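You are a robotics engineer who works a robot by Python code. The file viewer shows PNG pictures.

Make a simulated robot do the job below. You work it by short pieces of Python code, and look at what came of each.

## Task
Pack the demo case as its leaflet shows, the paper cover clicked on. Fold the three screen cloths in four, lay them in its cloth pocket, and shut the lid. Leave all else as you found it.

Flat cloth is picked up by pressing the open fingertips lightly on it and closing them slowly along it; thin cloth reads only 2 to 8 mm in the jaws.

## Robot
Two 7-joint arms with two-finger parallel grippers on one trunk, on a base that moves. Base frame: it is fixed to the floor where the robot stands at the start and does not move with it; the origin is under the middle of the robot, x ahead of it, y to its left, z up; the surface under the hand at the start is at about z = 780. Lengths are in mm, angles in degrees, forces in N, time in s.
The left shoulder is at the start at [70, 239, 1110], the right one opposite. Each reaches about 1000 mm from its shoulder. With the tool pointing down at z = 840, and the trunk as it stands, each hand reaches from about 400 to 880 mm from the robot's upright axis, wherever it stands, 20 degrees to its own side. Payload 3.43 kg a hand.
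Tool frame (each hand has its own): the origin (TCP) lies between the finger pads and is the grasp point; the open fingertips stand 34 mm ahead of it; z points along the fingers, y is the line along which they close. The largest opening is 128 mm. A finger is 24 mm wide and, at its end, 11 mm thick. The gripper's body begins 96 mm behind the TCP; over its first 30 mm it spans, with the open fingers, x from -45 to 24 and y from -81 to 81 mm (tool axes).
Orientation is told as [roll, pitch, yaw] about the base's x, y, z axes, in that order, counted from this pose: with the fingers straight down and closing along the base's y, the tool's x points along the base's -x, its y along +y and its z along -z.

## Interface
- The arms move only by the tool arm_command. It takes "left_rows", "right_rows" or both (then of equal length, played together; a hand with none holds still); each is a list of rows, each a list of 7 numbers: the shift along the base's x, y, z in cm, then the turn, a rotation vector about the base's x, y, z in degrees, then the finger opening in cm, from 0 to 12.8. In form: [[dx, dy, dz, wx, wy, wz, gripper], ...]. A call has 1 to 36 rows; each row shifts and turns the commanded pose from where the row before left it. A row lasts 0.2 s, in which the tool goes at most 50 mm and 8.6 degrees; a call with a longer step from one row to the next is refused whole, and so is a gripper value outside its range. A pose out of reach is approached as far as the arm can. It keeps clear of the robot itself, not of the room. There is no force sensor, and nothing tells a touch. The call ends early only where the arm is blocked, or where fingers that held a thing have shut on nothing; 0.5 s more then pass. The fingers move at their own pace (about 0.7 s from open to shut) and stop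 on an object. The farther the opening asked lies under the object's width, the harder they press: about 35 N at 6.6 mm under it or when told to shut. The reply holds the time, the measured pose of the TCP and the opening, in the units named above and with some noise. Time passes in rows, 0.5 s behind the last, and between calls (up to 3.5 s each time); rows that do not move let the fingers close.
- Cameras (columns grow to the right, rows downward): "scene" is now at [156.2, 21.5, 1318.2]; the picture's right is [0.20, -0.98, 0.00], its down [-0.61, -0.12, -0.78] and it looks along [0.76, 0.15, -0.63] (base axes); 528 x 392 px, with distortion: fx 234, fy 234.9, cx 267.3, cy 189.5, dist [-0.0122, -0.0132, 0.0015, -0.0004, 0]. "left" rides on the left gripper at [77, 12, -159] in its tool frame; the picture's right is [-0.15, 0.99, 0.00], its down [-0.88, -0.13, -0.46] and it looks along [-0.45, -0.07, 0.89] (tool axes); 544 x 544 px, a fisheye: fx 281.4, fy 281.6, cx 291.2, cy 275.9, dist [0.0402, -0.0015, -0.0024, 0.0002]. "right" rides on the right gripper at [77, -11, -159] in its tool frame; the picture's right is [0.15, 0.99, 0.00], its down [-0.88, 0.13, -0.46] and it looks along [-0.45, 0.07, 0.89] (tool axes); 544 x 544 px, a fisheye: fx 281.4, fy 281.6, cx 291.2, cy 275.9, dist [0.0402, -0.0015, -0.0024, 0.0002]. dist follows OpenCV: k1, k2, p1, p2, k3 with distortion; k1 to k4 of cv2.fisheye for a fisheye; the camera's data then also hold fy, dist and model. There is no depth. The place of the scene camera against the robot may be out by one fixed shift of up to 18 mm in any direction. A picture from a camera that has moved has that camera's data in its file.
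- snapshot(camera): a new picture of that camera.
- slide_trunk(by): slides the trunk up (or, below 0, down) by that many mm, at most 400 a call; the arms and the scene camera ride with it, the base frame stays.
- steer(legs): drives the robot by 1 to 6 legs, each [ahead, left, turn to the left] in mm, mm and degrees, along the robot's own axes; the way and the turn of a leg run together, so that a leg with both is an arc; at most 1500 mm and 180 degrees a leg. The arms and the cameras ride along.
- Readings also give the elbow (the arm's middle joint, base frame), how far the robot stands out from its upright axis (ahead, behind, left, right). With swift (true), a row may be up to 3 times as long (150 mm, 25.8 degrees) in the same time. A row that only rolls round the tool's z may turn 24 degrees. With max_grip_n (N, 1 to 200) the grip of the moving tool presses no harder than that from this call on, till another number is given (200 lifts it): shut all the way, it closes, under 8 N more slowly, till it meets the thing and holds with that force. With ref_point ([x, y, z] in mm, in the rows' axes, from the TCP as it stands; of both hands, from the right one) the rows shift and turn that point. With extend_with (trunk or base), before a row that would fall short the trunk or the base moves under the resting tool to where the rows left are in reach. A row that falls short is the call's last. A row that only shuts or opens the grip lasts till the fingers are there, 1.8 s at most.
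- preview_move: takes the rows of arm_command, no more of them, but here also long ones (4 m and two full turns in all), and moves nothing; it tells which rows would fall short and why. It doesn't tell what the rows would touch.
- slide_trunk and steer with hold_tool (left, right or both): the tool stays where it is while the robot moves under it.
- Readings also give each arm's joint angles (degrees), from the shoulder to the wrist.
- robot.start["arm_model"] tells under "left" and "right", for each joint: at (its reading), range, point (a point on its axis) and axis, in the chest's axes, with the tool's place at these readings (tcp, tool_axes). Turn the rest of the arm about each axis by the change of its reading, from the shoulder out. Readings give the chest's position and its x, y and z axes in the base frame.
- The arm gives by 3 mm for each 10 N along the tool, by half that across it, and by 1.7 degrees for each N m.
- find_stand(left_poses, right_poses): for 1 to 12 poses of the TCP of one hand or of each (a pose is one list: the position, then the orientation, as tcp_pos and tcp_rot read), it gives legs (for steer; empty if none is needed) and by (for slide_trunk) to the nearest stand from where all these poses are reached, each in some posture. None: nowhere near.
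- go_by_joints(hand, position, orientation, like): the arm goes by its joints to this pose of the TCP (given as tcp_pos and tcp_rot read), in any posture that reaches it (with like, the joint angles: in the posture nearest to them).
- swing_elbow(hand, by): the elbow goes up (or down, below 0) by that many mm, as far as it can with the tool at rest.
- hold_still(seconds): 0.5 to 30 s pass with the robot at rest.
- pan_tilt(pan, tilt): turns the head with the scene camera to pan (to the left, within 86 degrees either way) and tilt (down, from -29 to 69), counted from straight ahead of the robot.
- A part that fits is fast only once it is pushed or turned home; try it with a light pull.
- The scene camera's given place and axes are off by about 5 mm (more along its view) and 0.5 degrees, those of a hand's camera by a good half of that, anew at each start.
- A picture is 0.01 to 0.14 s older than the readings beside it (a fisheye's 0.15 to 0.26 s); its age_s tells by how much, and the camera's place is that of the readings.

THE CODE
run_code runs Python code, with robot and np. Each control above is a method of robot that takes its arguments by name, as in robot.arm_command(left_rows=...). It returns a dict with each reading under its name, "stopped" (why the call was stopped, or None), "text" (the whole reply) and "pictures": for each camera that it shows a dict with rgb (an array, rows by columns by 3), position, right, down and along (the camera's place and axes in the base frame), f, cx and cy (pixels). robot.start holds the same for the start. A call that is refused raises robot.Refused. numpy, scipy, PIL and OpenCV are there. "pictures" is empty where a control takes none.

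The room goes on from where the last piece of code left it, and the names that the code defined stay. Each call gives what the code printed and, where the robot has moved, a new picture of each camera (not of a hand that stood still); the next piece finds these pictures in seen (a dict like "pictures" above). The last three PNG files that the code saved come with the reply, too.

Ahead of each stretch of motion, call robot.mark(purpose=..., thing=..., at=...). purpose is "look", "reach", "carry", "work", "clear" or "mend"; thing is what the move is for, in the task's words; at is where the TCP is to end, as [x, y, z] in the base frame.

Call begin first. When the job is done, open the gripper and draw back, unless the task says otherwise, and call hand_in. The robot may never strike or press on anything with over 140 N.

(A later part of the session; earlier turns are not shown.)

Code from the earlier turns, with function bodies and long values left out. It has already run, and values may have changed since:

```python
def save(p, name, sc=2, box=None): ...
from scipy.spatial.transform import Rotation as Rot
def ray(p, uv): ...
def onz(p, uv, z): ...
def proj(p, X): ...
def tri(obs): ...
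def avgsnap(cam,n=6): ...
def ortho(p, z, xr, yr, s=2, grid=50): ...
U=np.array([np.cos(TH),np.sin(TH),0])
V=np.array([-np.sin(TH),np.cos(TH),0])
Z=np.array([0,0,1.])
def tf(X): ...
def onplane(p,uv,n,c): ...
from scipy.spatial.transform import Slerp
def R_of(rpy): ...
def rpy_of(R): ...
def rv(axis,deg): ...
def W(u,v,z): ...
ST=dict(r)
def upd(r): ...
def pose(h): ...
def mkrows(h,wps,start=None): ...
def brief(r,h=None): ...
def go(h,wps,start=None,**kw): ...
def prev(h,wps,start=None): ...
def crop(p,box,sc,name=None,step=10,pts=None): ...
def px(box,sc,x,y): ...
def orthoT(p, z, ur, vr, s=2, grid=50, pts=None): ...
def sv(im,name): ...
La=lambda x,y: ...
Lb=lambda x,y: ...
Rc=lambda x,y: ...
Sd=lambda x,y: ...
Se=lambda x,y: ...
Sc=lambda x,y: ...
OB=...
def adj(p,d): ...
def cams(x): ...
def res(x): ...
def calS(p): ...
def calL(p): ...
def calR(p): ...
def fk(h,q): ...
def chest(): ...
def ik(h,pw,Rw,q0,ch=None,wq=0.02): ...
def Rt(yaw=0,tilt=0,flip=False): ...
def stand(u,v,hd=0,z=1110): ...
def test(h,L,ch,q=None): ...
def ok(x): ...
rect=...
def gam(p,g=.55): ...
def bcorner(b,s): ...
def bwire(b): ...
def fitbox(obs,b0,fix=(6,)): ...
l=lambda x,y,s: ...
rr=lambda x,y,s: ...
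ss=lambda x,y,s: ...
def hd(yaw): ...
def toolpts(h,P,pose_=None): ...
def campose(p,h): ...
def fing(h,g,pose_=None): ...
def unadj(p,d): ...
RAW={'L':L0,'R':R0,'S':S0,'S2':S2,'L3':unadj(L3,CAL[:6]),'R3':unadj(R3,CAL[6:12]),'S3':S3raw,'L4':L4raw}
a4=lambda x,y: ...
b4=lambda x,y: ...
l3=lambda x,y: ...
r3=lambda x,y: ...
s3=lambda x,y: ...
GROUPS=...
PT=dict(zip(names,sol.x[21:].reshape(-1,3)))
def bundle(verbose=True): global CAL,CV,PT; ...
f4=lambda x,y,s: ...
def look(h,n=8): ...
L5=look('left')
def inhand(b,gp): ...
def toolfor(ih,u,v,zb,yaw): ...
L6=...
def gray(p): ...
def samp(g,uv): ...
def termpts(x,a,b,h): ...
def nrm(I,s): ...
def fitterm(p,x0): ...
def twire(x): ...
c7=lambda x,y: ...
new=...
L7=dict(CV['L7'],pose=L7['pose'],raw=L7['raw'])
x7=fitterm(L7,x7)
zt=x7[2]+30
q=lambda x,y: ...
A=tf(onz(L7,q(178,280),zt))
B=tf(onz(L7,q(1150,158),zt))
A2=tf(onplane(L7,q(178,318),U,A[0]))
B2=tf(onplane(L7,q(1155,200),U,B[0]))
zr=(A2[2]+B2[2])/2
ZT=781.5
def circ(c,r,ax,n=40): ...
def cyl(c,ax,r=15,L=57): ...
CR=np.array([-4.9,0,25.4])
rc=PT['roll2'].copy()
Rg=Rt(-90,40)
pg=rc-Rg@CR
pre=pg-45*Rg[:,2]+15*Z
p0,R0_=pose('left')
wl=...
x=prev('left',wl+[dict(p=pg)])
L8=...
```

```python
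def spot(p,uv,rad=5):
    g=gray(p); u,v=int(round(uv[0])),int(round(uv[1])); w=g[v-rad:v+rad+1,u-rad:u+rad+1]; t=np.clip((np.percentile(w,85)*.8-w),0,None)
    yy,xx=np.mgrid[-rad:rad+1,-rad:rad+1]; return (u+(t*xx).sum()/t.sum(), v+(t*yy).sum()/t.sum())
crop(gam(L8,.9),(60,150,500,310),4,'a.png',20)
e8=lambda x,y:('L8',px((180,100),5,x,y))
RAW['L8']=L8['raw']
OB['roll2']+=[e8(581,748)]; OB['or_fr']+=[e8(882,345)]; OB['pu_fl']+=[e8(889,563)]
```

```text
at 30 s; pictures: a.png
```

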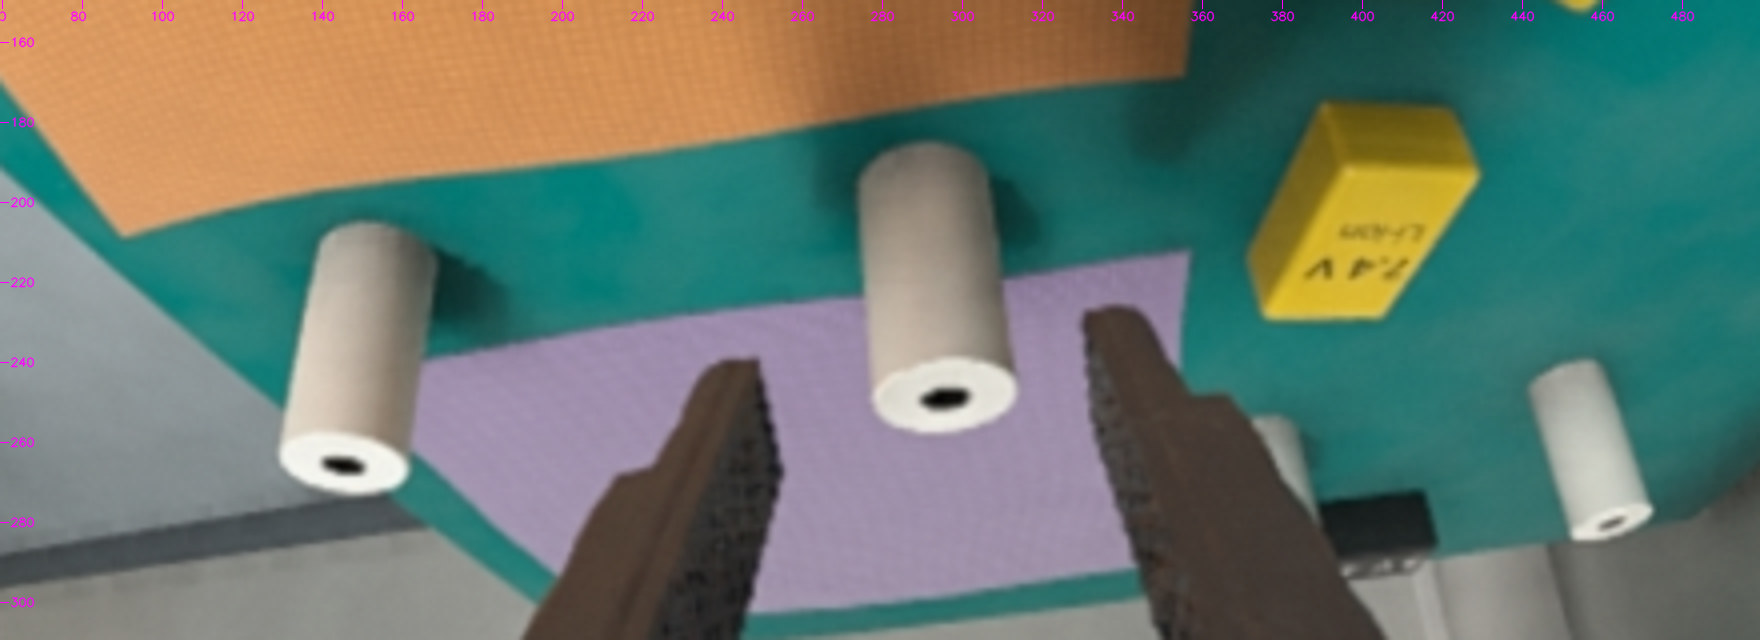

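```python
f8=lambda x,y:('L8',px((60,150),4,x,y))
OB['roll1']+=[f8(343,465)]; OB['roll4']+=[f8(1612,523)]; OB['or_nr']+=[f8(123,239)]
bundle(False)
for n in ['or_fr','or_nr','pu_fl','roll1','roll2','roll3','roll4','foam_nl','b1_nl','b3_fl','red_key']: print(n,tf(PT[n]),[(k,np.round(proj(CV[k],PT[n])[0]-uv,1).tolist()) for k,uv in OB[n]])
for k in CV:
    c={'L':calL,'R':calR,'S':calS}[k[0]](RAW[k]); print(k,tf(CV[k]['position']-c['position']))
L8=dict(calL(L8['raw']),pose=L8['pose'],raw=L8['raw'])
rc=PT['roll2']-28.5*Z
crop(gam(L8,.9),(220,160,380,300),8,'a.png',20,cyl(rc,Z)+fing('left',58))
```

```text
cost 44.38118422428474 196
[0.45, 0.91, 4.54, -0.05, -0.06, -0.22, 2.35, 0.47, -0.71, 0.22, 0.08, -0.05, -3.45, 3.9, 0.36, -0.42, 0.03, -0.16, -2.92, 7.01, -4.31]
or_fr [ 593.1 -130.7  781.2] [('L', [-0.1, 0.1]), ('R', [0.4, 0.1]), ('S', [-0.2, -0.3]), ('L4', [-0.1, 0.1]), ('L3', [-0.3, -0.2]), ('S3', [-0.2, 0.3]), ('L8', [-0.1, 0.2])]
or_nr [ 340.7 -116.1  781.5] [('L', [-0.0, -0.7]), ('R', [-0.3, -0.1]), ('S', [-0.3, -0.5]), ('L8', [0.1, 0.1])]
pu_fl [ 599.7 -194.8  781.9] [('L', [-0.1, -0.5]), ('R', [0.1, -0.2]), ('S', [-0.0, 0.0]), ('L4', [-0.2, 0.3]), ('L3', [-0.4, 0.0]), ('S3', [-0.3, -0.0]), ('L8', [-0.0, -0.3])]
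roll1 [ 398.6 -148.4  837. ] [('R', [0.0, 0.0]), ('S', [0.0, 0.1]), ('L8', [0.0, 0.0])]
roll2 [ 533.7 -157.6  837. ] [('L', [-0.1, 0.1]), ('R', [0.1, 0.1]), ('S', [-0.0, 0.1]), ('L8', [-0.0, 0.0])]
roll3 [ 636.7 -318.1  837. ] [('L', [0.2, 0.3]), ('R', [0.0, 0.2]), ('S', [0.2, 0.1]), ('S2', [-0.3, -0.1]), ('L4', [-0.0, -0.2]), ('R3', [-0.1, 0.1]), ('S3', [-0.0, 0.1])]
roll4 [ 754.6 -301.9  837.1] [('L', [0.1, 0.1]), ('S', [0.1, -0.0]), ('S2', [-0.0, 0.2]), ('L4', [-0.1, 0.0]), ('R3', [0.0, -0.1]), ('S3', [0.1, -0.0]), ('L3', [0.1, -0.1]), ('L8', [0.1, -0.0])]
foam_nl [618.2 481.4 810. ] [('L', [-0.1, -0.1]), ('S', [-0.0, -0.0]), ('L7', [0.0, 0.0])]
b1_nl [628.4 365.  809.9] [('L', [0.3, 0.0]), ('S', [-0.1, 0.2]), ('L7', [-0.2, 0.0])]
b3_fl [840.1 365.6 809.9] [('L', [-0.0, -0.1]), ('S', [0.0, -0.1]), ('L7', [0.0, 0.1])]
red_key [ 714.8 -197.   810.4] [('L', [0.0, 0.2]), ('R', [-0.2, -0.1]), ('S', [0.7, -0.1]), ('S2', [0.1, -0.1]), ('L4', [0.2, -0.4]), ('L3', [0.2, 0.3]), ('R3', [0.1, 0.3]), ('S3', [-0.0, -0.1])]
L [ 0.1  0.3 -0. ]
R [0.  0.1 0.1]
S [-0.  0. -0.]
S2 [0.1 0.1 0. ]
L3 [0.  0.  0.1]
R3 [ 0.   0.  -0.1]
S3 [-0.1 -0.1 -0. ]
L4 [-0.1 -0.1 -0.3]
L7 [ 0.  -0.2  0.1]
L8 [-0.1 -0.2  0.1]
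at 30 s; pictures: a.png
```

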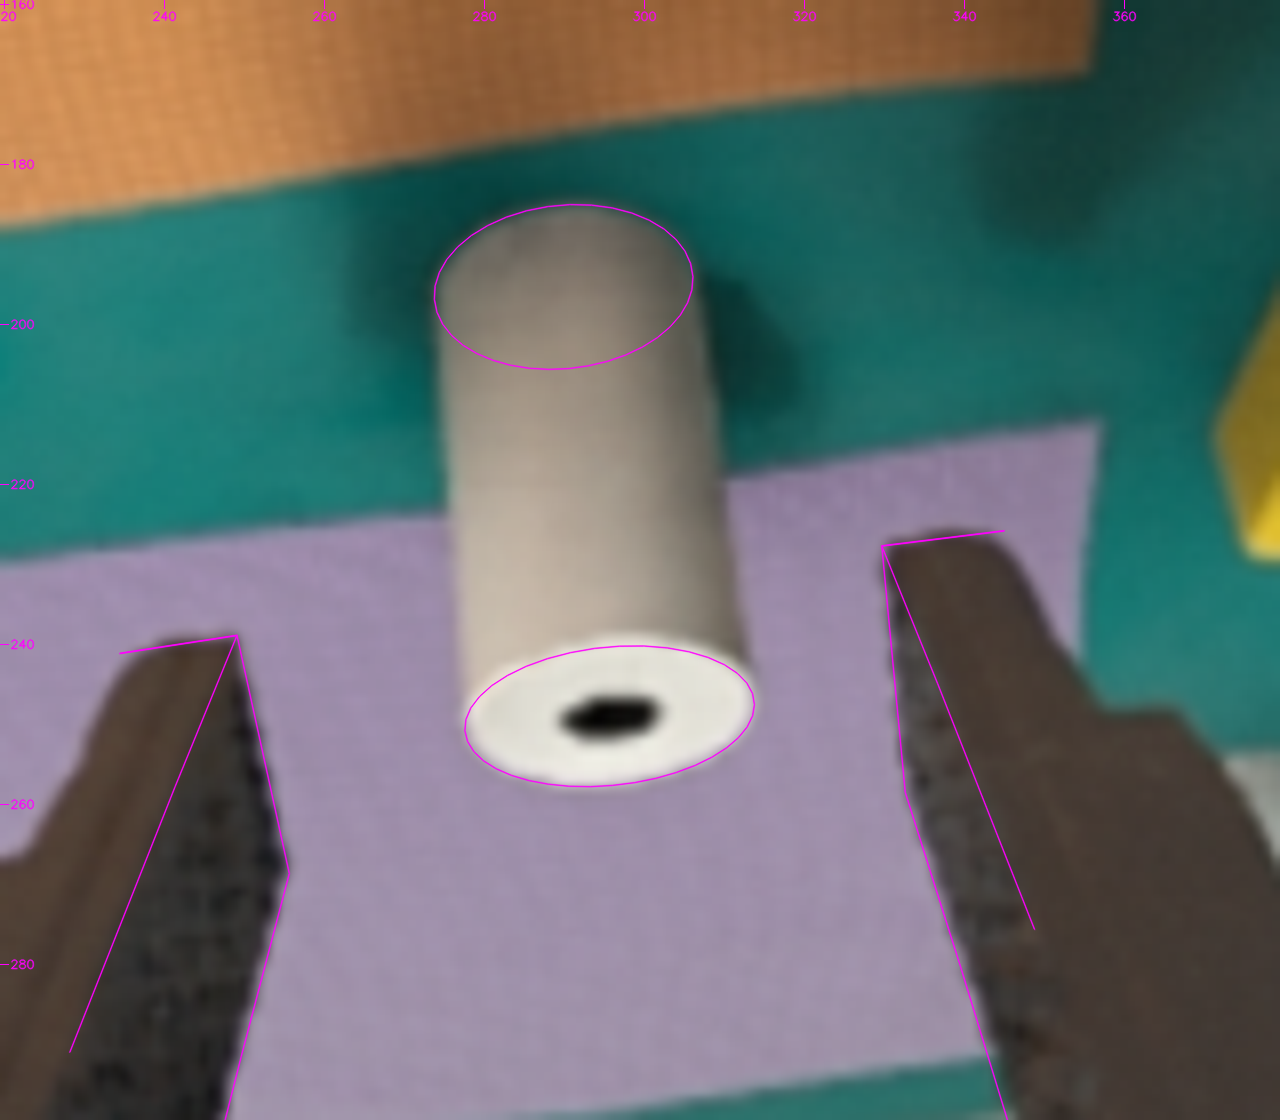

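```python
ZT=780.; ZF=810.
TOOLCAM={}
def setcam(h,raw,ps):
    M=np.array([raw['right'],raw['down'],raw['along']]); TOOLCAM[h]=(ps[1].T@(raw['position']-ps[0]),M@ps[1])
# camera-in-tool from several views, so that averaged snapshots give an averaged tool pose
acc=[(q['pose'][1].T@(q['raw']['position']-q['pose'][0]),np.array([q['raw'][k] for k in('right','down','along')])@q['pose'][1]) for q in (L5,L6,L7,L8)]
print([a[0] for a in acc])
TOOLCAM['left']=(np.mean([a[0] for a in acc],0),Rot.from_matrix([a[1] for a in acc]).mean().as_matrix())
def look(h,n=6):
    p=avgsnap(h,n); q=(calL if h=='left' else calR)(p); q['raw']=p; q['pose']=pose(h); return q
rc=PT['roll2']-28.5*Z
Rg=Rt(-90,40); pg=rc-Rg@CR
robot.mark(purpose='reach', thing='paper roll', at=pg.tolist())
r=go('left',[dict(p=pg-8*Rg[:,2]+3*Z,R=Rg,v=26),dict(p=pg,v=6),dict(n=1),dict(g=0)])
L9=look('left'); GP=pose('left')
crop(gam(L9,.9),(220,160,380,300),8,'a.png',20,cyl(rc,Z)+fing('left',31))
```

```text
[array([  77.1,   11.7, -159.1]), array([  77. ,   11.7, -159. ]), array([  77. ,   11.8, -159.2]), array([  77.5,   11.3, -159.3])]
left tf [ 533.3 -137.8  824.3] rot [0.0, -39.8, -80.8] gap 28.4 J [84.3, 25.3, -99.9, 118.9, 74.7, -42.1, 7.0] elb [ 525.5  348.5 1062. ]
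t 31.9 stopped None chest z 1106.9
  err [-0.3 -0.3 -0.5] ang 0.2
at 32 s; pictures: scene, left, a.png
```

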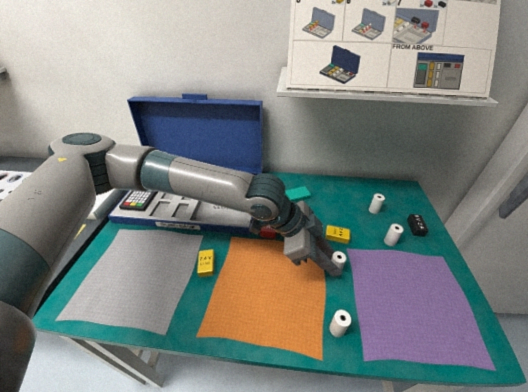

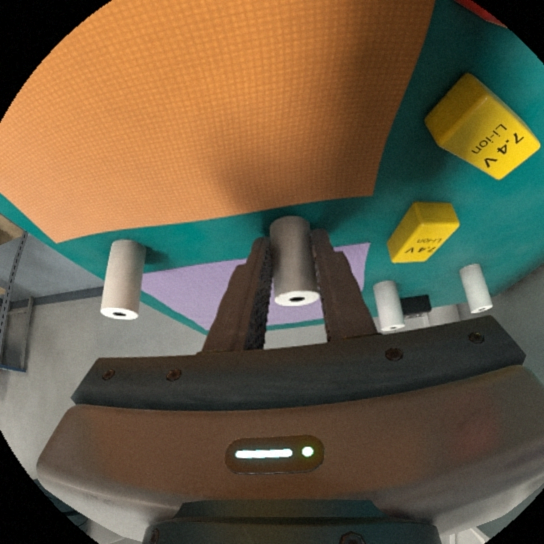

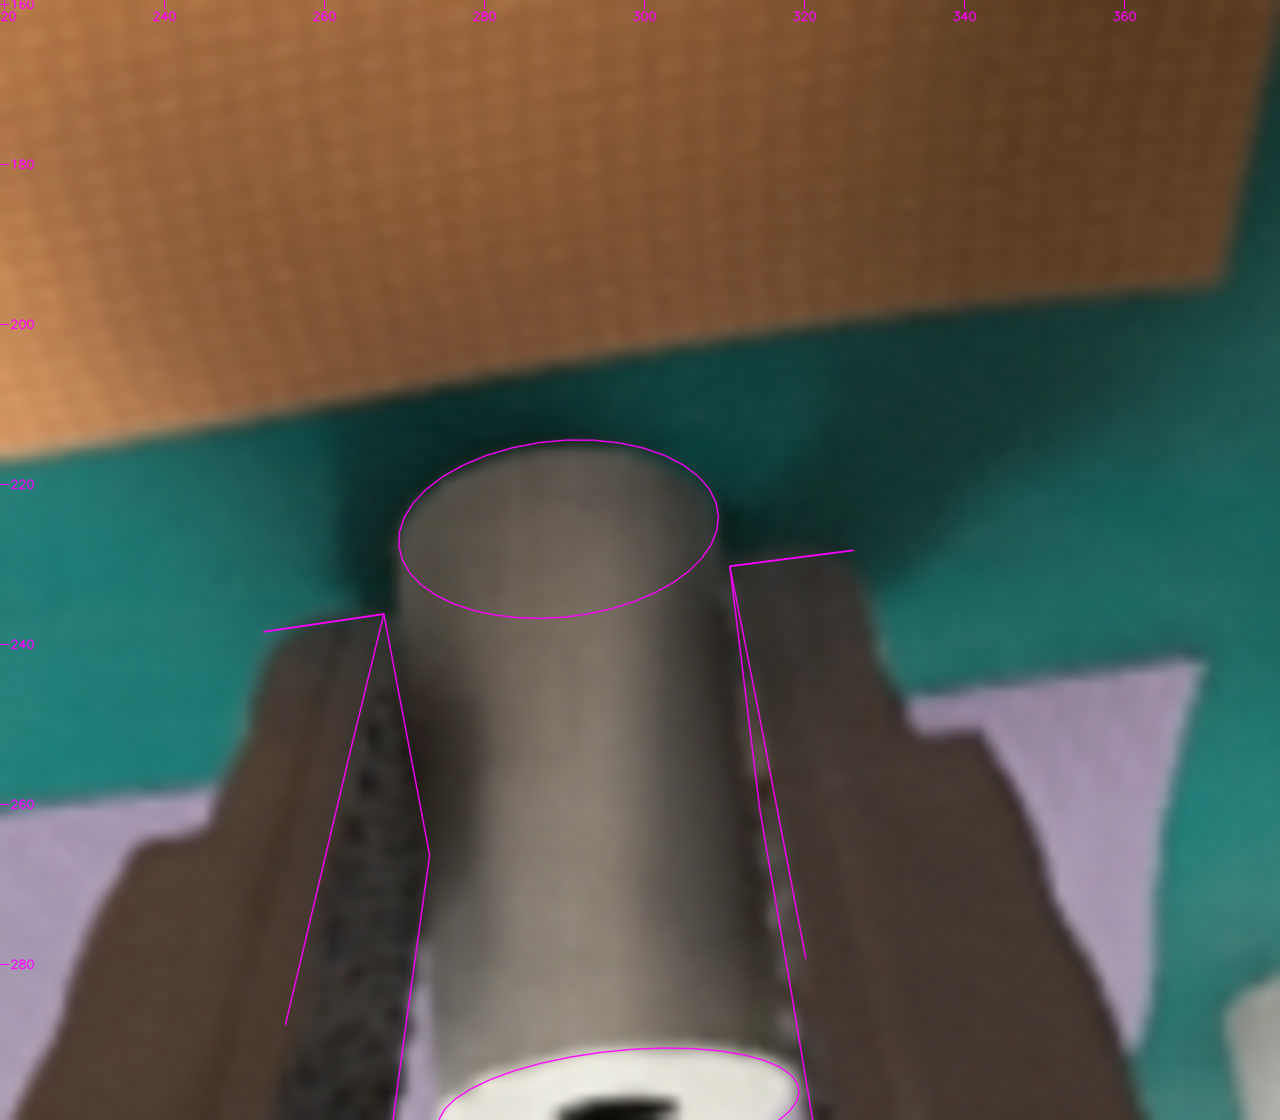

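```python
def tpose(raw,h='left'):
    t,Mc=TOOLCAM[h]; M=np.array([raw['right'],raw['down'],raw['along']]); R=Rot.from_matrix(M.T@Mc).as_matrix(); return raw['position']-R@t,R
def look(h,n=6):
    p=avgsnap(h,n); q=(calL if h=='left' else calR)(p); q['raw']=p
    if h in TOOLCAM:
        ps=tpose(p,h); ST[h+'_tcp_pos']=ps[0]; ST[h+'_tcp_rot']=rpy_of(ps[1])
    q['pose']=pose(h); return q
L9=look('left'); GP=L9['pose']; print(tf(GP[0]),rpy_of(GP[1]))
crT=GP[1].T@(rc-GP[0]); crT[1]=0; axT=GP[1].T@Z; print(crT,axT*100)
def sl(Ra,Rb,t): return Slerp([0,1],Rot.from_matrix([Ra,Rb]))(t).as_matrix()
Rp=Rt(90,50,True); print(tf(Rp@axT)*100)
cb=W(795,425.9,858); pa=cb-Rp@crT
wl=[dict(p=GP[0]+70*Z,v=30,b=40),dict(p=W(660,170,940),R=sl(GP[1],Rp,.62),b=100),dict(p=pa+25*Z-20*V-10*U,R=Rp,b=20),dict(p=pa,v=18)]
x=prev('left',wl)
if ok(x):
    robot.mark(purpose='carry', thing='paper roll', at=(pa-20*Z).tolist())
    r=go('left',wl)
    L10=look('left'); ps=L10['pose']
    rim=lambda z,u0,u1,v0,v1:np.vstack([np.linspace(W(*a),W(*b),6) for a,b in zip(rect(u0,u1,v0,v1,z)[:-1],rect(u0,u1,v0,v1,z)[1:])])
    crop(gam(L10,.6),(190,130,400,340),6,'a.png',20,cyl(ps[0]+ps[1]@crT,ps[1]@axT)+[rim(826.2,779,811,395.9,455.9)])
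    sv(orthoT(gam(L10,.5),826.2,(740,850),(360,490),9,10),'b.png')
```

```text
[ 533.1 -137.5  824.3] [  0.1 -39.8 -80.8]
[-5.4  0.  25.1] [-64.    0.1 -76.8]
[   0.1 -100.     0.4]
19 rows: every row is in reach
left tf [795.3 409.6 879.3] rot [-0.1, 50.0, -81.3] gap 28.0 J [101.3, 27.8, -127.5, 69.2, 72.1, -95.4, -50.0] elb [ 514.   371.6 1167. ]
t 36.3 stopped None chest z 1109.2
  err [ 0.3 -0.5  1.1] ang 0.4
at 36 s; pictures: scene, left, a.png, b.png
```

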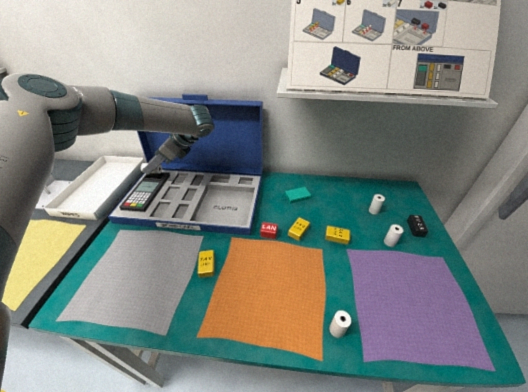

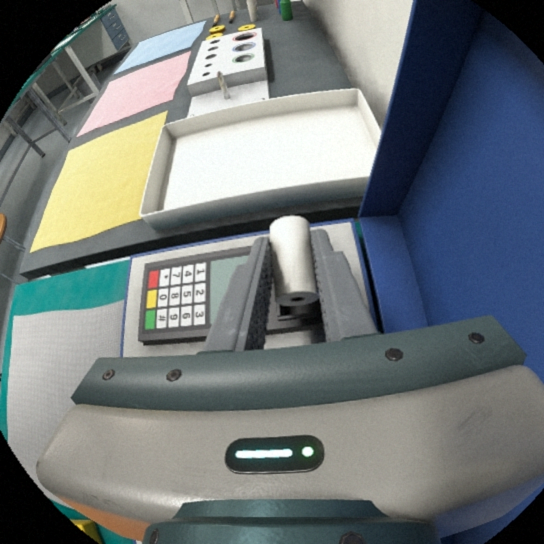

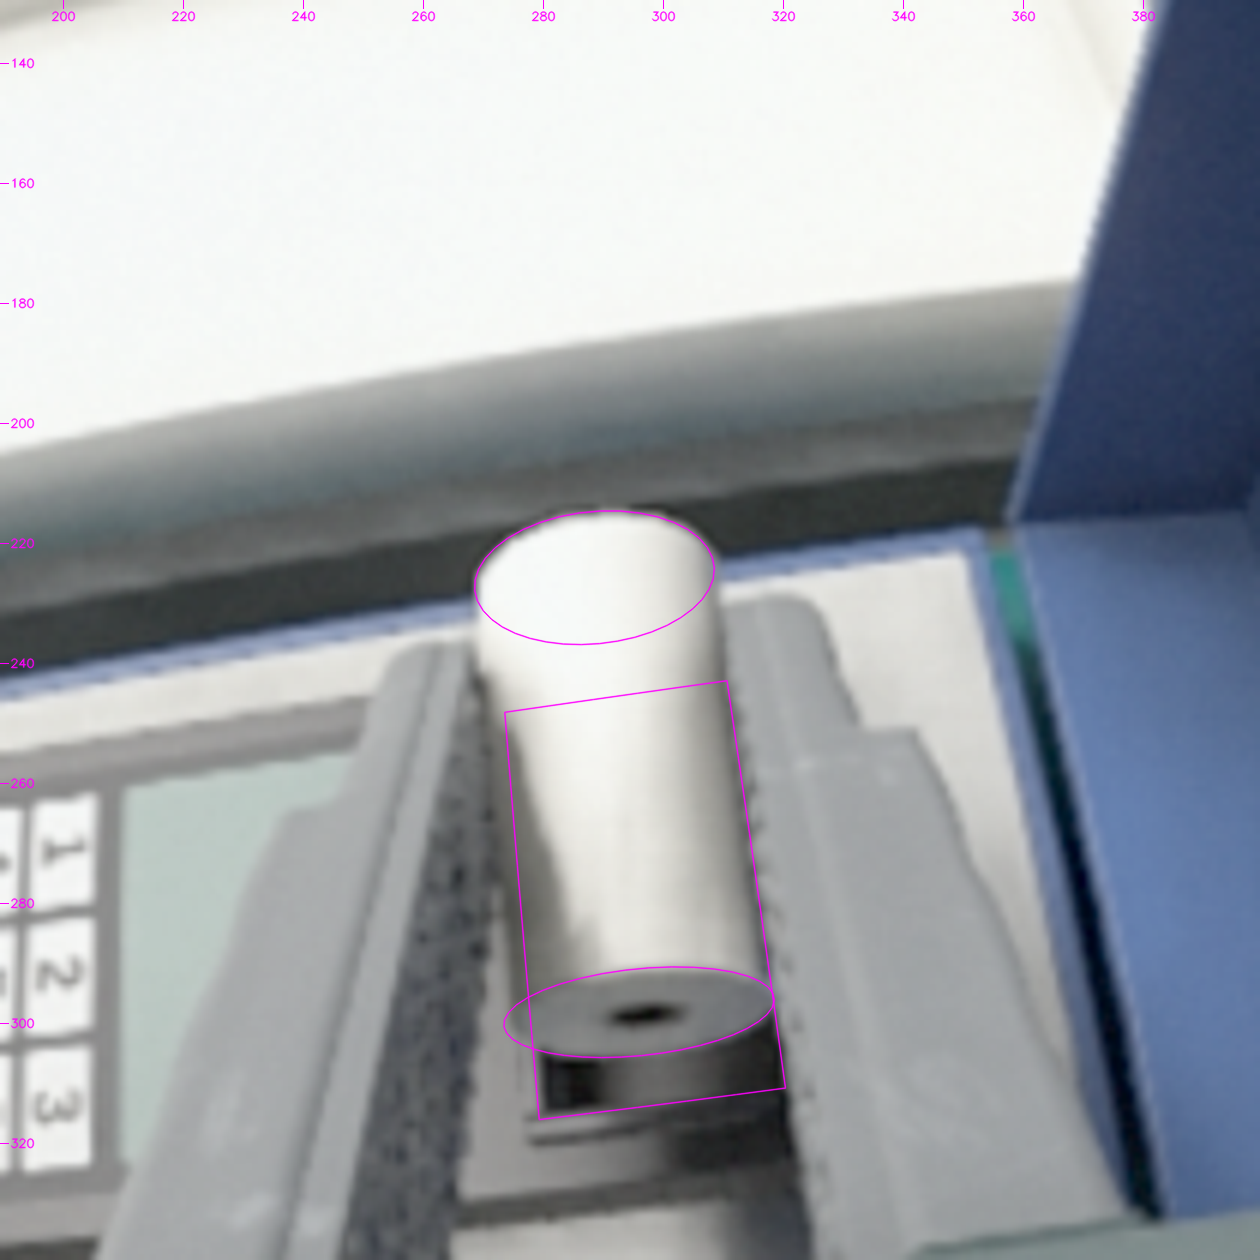

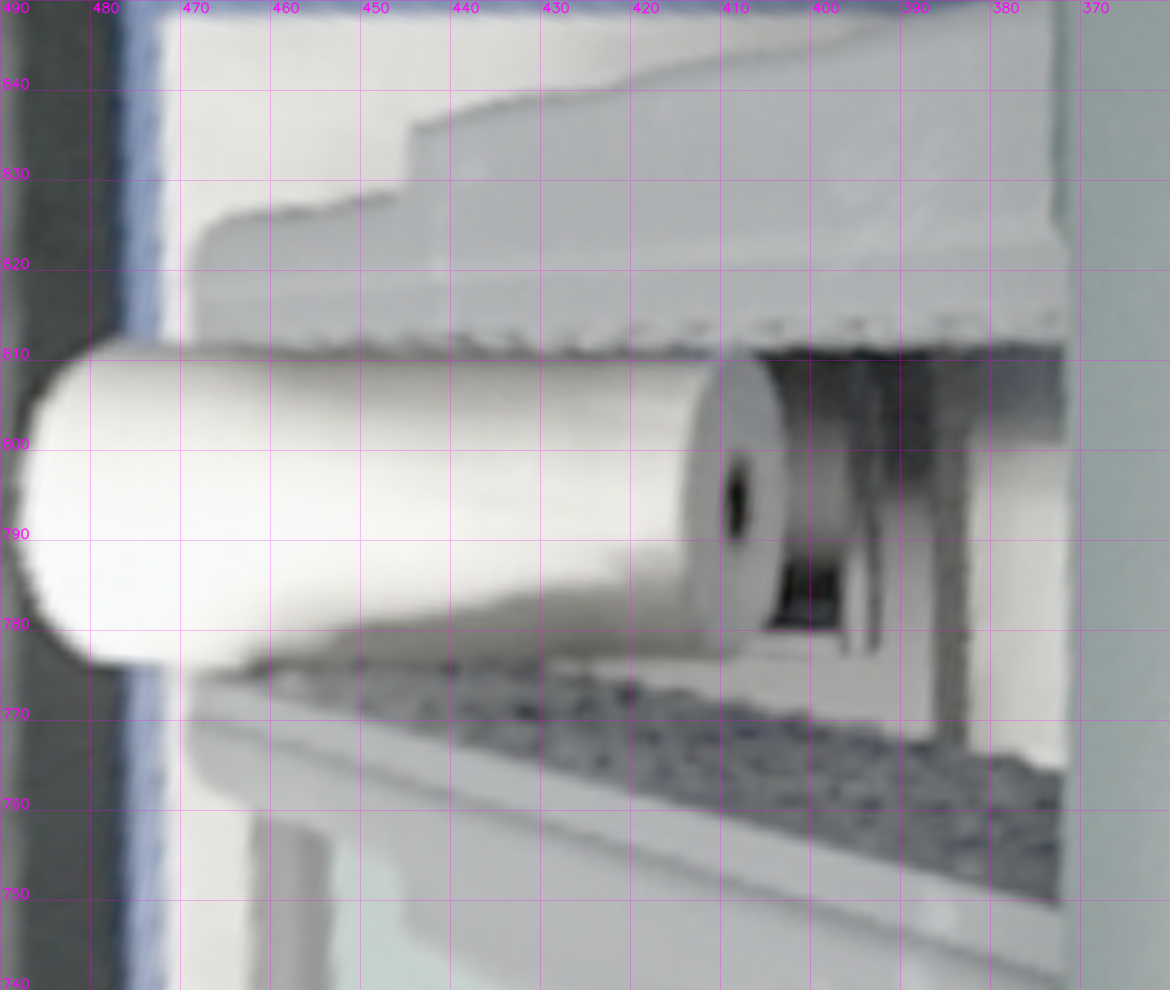

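```python
ps=L10['pose']; cnow=ps[0]+ps[1]@crT; print(tf(cnow), tf(ps[1]@axT)*100, 'corner',tf(ps[0]+ps[1]@np.array([-12,0,34])))
dz=(826.2+1.0)-(ps[0]+ps[1]@np.array([-12,0,34]))[2]
tgt=W(795.7,425.5,cnow[2]+dz); print(tf(tgt))
# straighten the axis
ax=ps[1]@axT; Rfix=Rot.align_vectors([-V],[ax])[0].as_matrix(); Rn=Rfix@ps[1]
pn=tgt-Rn@crT
robot.mark(purpose='carry', thing='paper roll', at=pn.tolist())
r=go('left',[dict(p=pn+8*Z,R=Rn,v=12),dict(p=pn,v=4),dict(n=1)])
L11=look('left'); ps=L11['pose']; print(tf(ps[0]+ps[1]@crT))
crop(gam(L11,.6),(220,190,370,340),8,'a.png',20,cyl(ps[0]+ps[1]@crT,ps[1]@axT))
```

```text
[795.6 425.8 859. ] [  -0.8 -100.     0.4] corner [795.7 428.4 848.2]
[795.7 425.5 838. ]
left tf [795.8 409.4 858.1] rot [-0.1, 50.2, -80.7] gap 28.0 J [99.0, 27.2, -127.3, 67.5, 71.5, -94.6, -49.1] elb [ 517.3  367.  1152. ]
t 37.6 stopped None chest z 1109.3
  err [ 0.1 -0.2 -0.1] ang 0.2
[796.1 425.6 837.9]
at 38 s; pictures: scene, left, a.png
```

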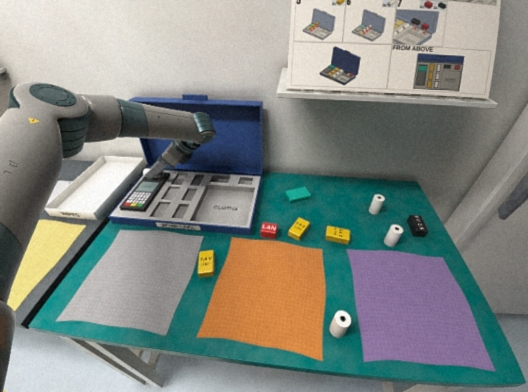

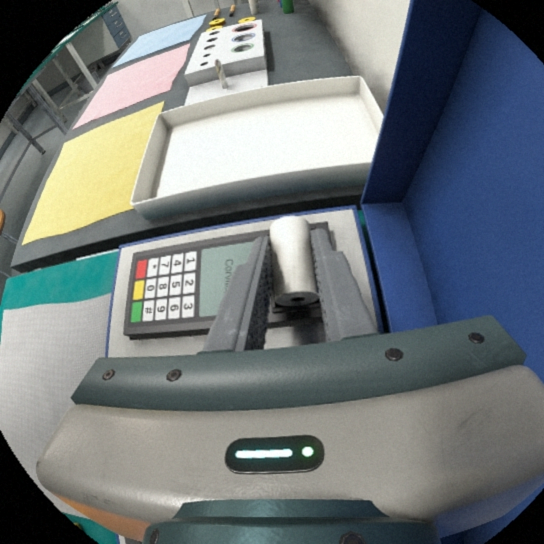

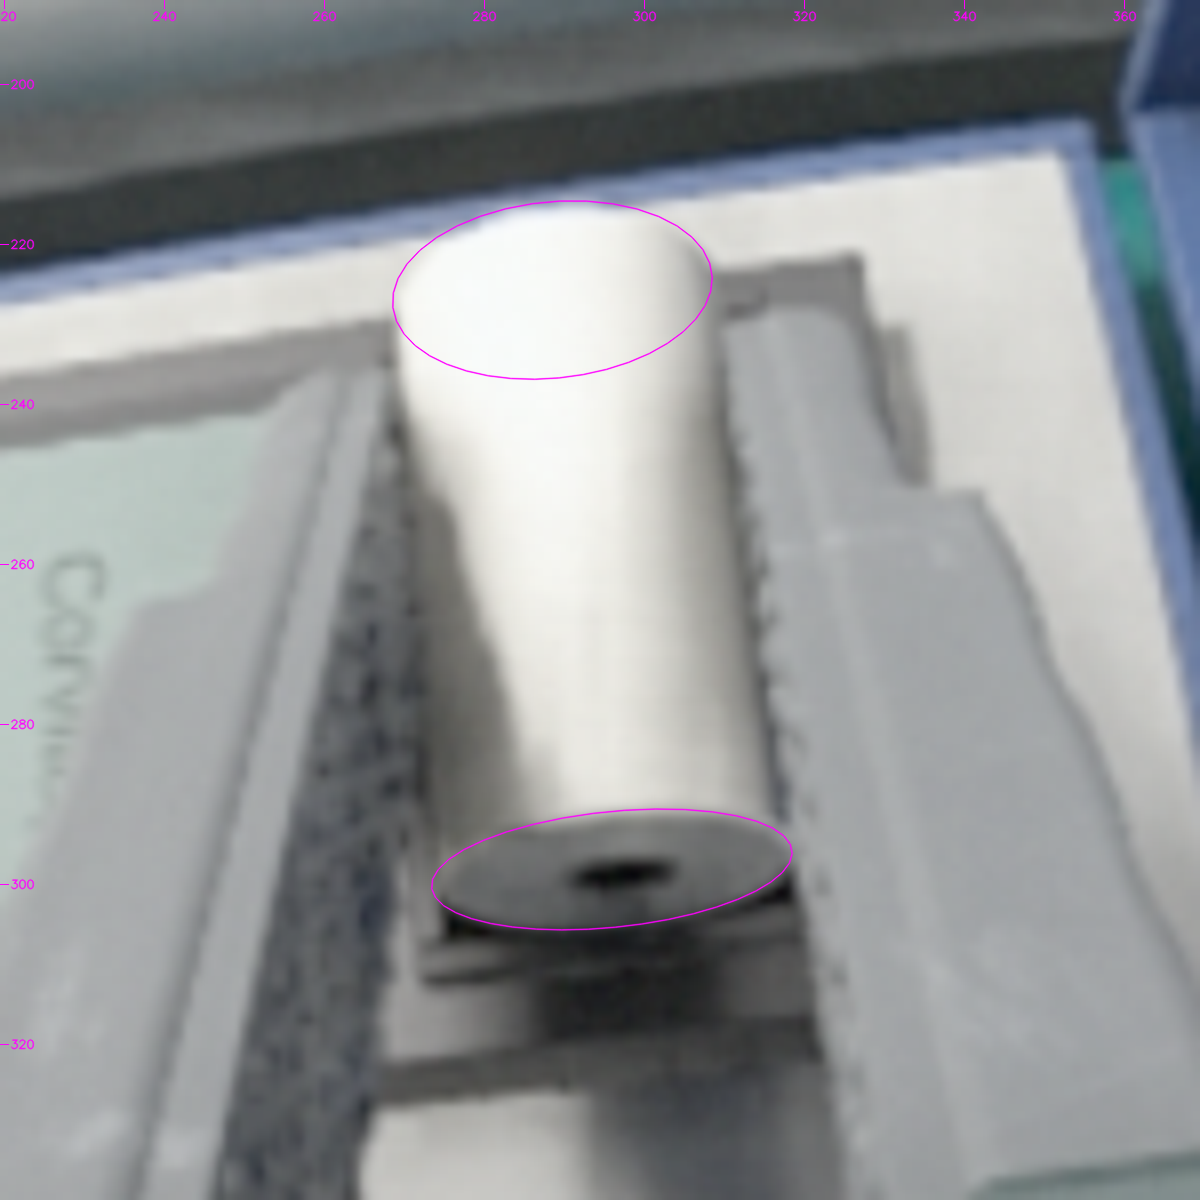

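```python
p0,R0_=pose('left')
robot.mark(purpose='clear', thing='paper roll', at=(p0+22*Z-12*V).tolist())
r=go('left',[dict(g=37),dict(n=1),dict(p=p0+22*Z-12*V,g=92,v=14)])
L12=look('left',10)
crop(gam(L12,.6),(220,190,380,340),8,'a.png',20)
sv(orthoT(gam(L12,.5),826.2,(740,850),(360,490),9,10),'b.png')
```

```text
left tf [796.  398.4 879. ] rot [-0.2, 50.3, -80.7] gap 92.0 J [100.6, 26.8, -126.5, 68.5, 72.0, -96.8, -49.3] elb [ 517.8  363.9 1163. ]
t 39.9 stopped None chest z 1109.2
  err [-0.   0.5 -1.1] ang 0.3
at 40 s; pictures: scene, left, a.png, b.png
```

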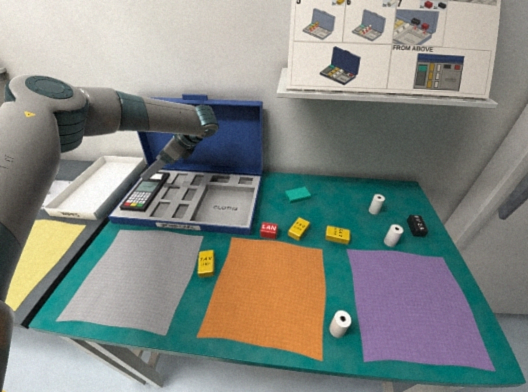

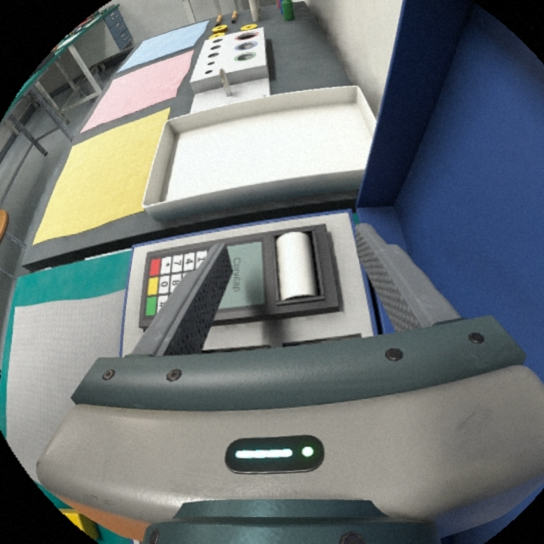

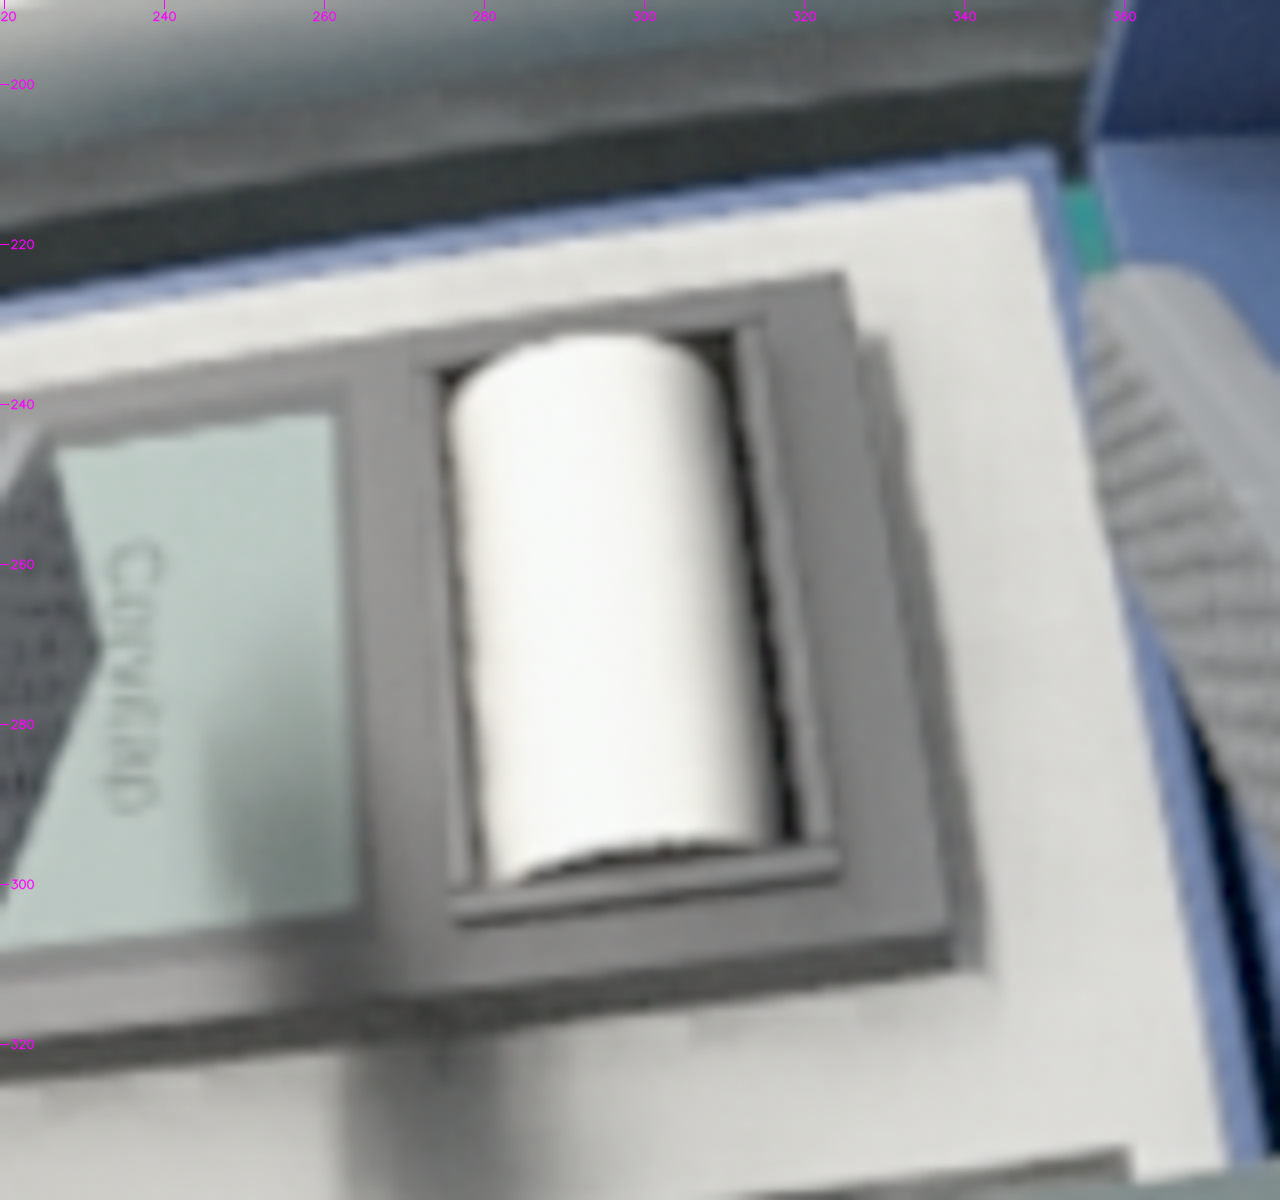

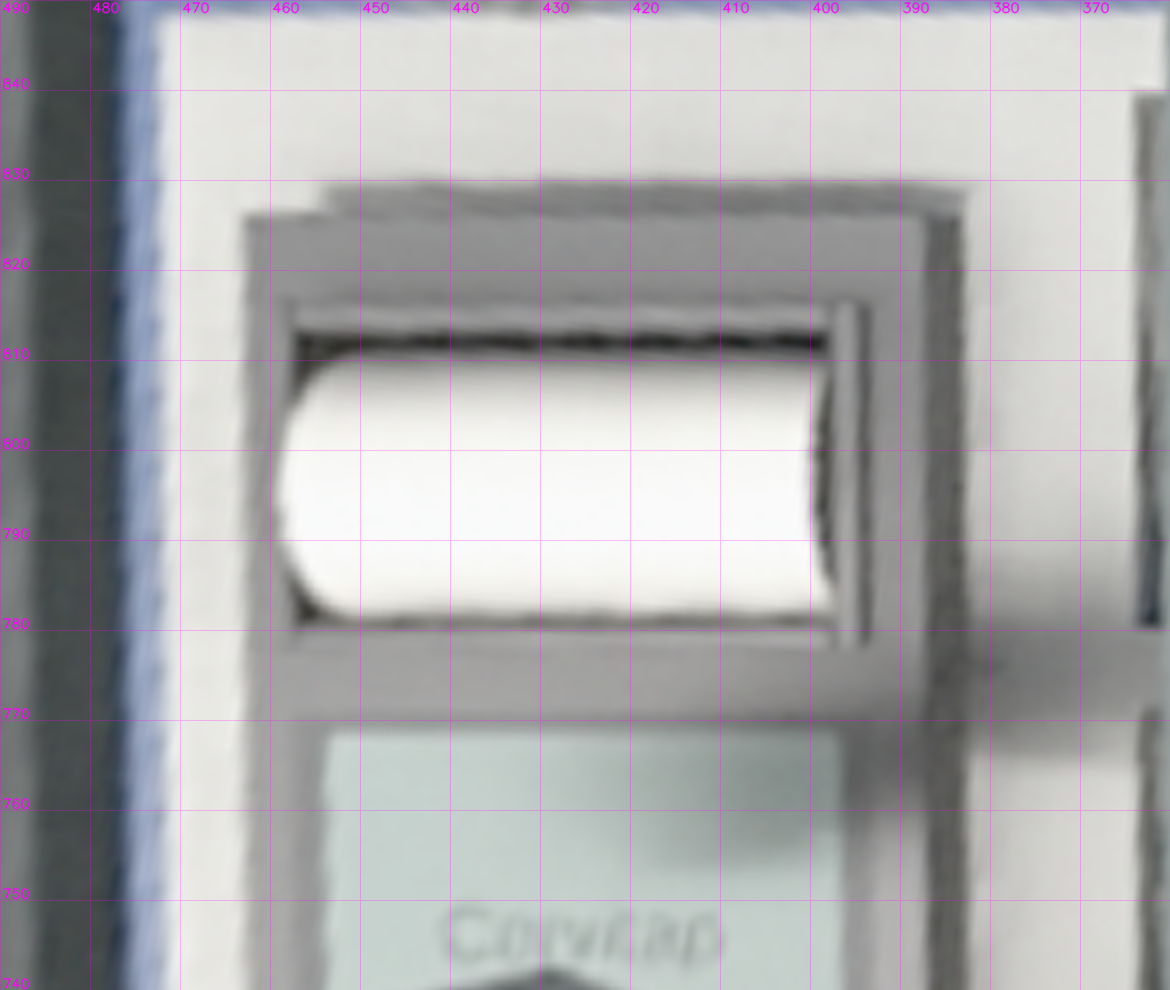

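```python
for i in range(3):
    q=robot.snapshot(camera='left')['pictures']['left']; print(q['position'],np.round(q['along'],4).tolist())
L3,R3,S3,L4=CV['L3'],CV['R3'],CV['S3'],CV['L4']; L5c=calL(L5['raw'])
f5=lambda x,y,s:(L5c,px((150,60),4,x,y),s); g4=lambda x,y,s:(L4,px((30,20),3,x,y),s)
COV=fitbox([l(627,712,(-1,1,1)),l(505,835,(-1,-1,1)),l(613,955,(1,-1,1)),l(735,835,(1,1,1)),ss(93,235,(1,1,1)),ss(272,196,(1,-1,1)),ss(328,272,(-1,-1,1)),ss(142,320,(-1,1,1)),rr(925,722,(-1,-1,1)),rr(945,843,(1,-1,1)),f5(1056,768,(-1,-1,1)),f5(1072,903,(1,-1,1)),g4(1269,660,(-1,1,1)),g4(1268,736,(1,1,1))],[795,-62,22,46,72,12,ZT])
Rg=Rt(COV[2],18); pg=W(COV[0],COV[1],ZT+3+36.05)-7.6*hd(COV[2])
pre=pg-38*hd(COV[2])+38*Z
p0,R0_=pose('left')
wl=[dict(p=W(720,330,925),R=sl(R0_,Rg,.3),b=60),dict(p=W(655,60,915),R=sl(R0_,Rg,.85),b=90),dict(p=pre,R=Rg,v=36)]
x=prev('left',wl+[dict(p=pg)])
if ok(x):
    robot.mark(purpose='reach', thing='paper cover', at=pg.tolist())
    r=go('left',wl)
    L13=look('left')
    crop(gam(L13,.7),(210,150,380,290),8,'a.png',20)
    crop(gam(L13,.7),(210,150,380,290),8,'b.png',20,bwire(COV))
```

```text
[ 745.5  450.7 1039.8] [-0.1312, 0.3805, -0.9154]
[ 745.5  450.7 1039.8] [-0.1312, 0.3805, -0.9154]
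[ 745.5  450.7 1039.8] [-0.1312, 0.3805, -0.9154]
box [793.4 -62.8  25.   44.8  73.1  16.2 780. ] rms 0.42
22 rows: every row is in reach
left tf [752.1 -82.8 856.9] rot [0.0, -18.0, 34.2] gap 92.0 J [96.7, 4.2, -104.5, 79.1, 81.1, -80.6, 101.5] elb [ 554.3  194.9 1151. ]
t 44.4 stopped None chest z 1108.9
  err [ 0.  -0.8 -0.1] ang 0.0
at 44 s; pictures: scene, left, a.png, b.png
```

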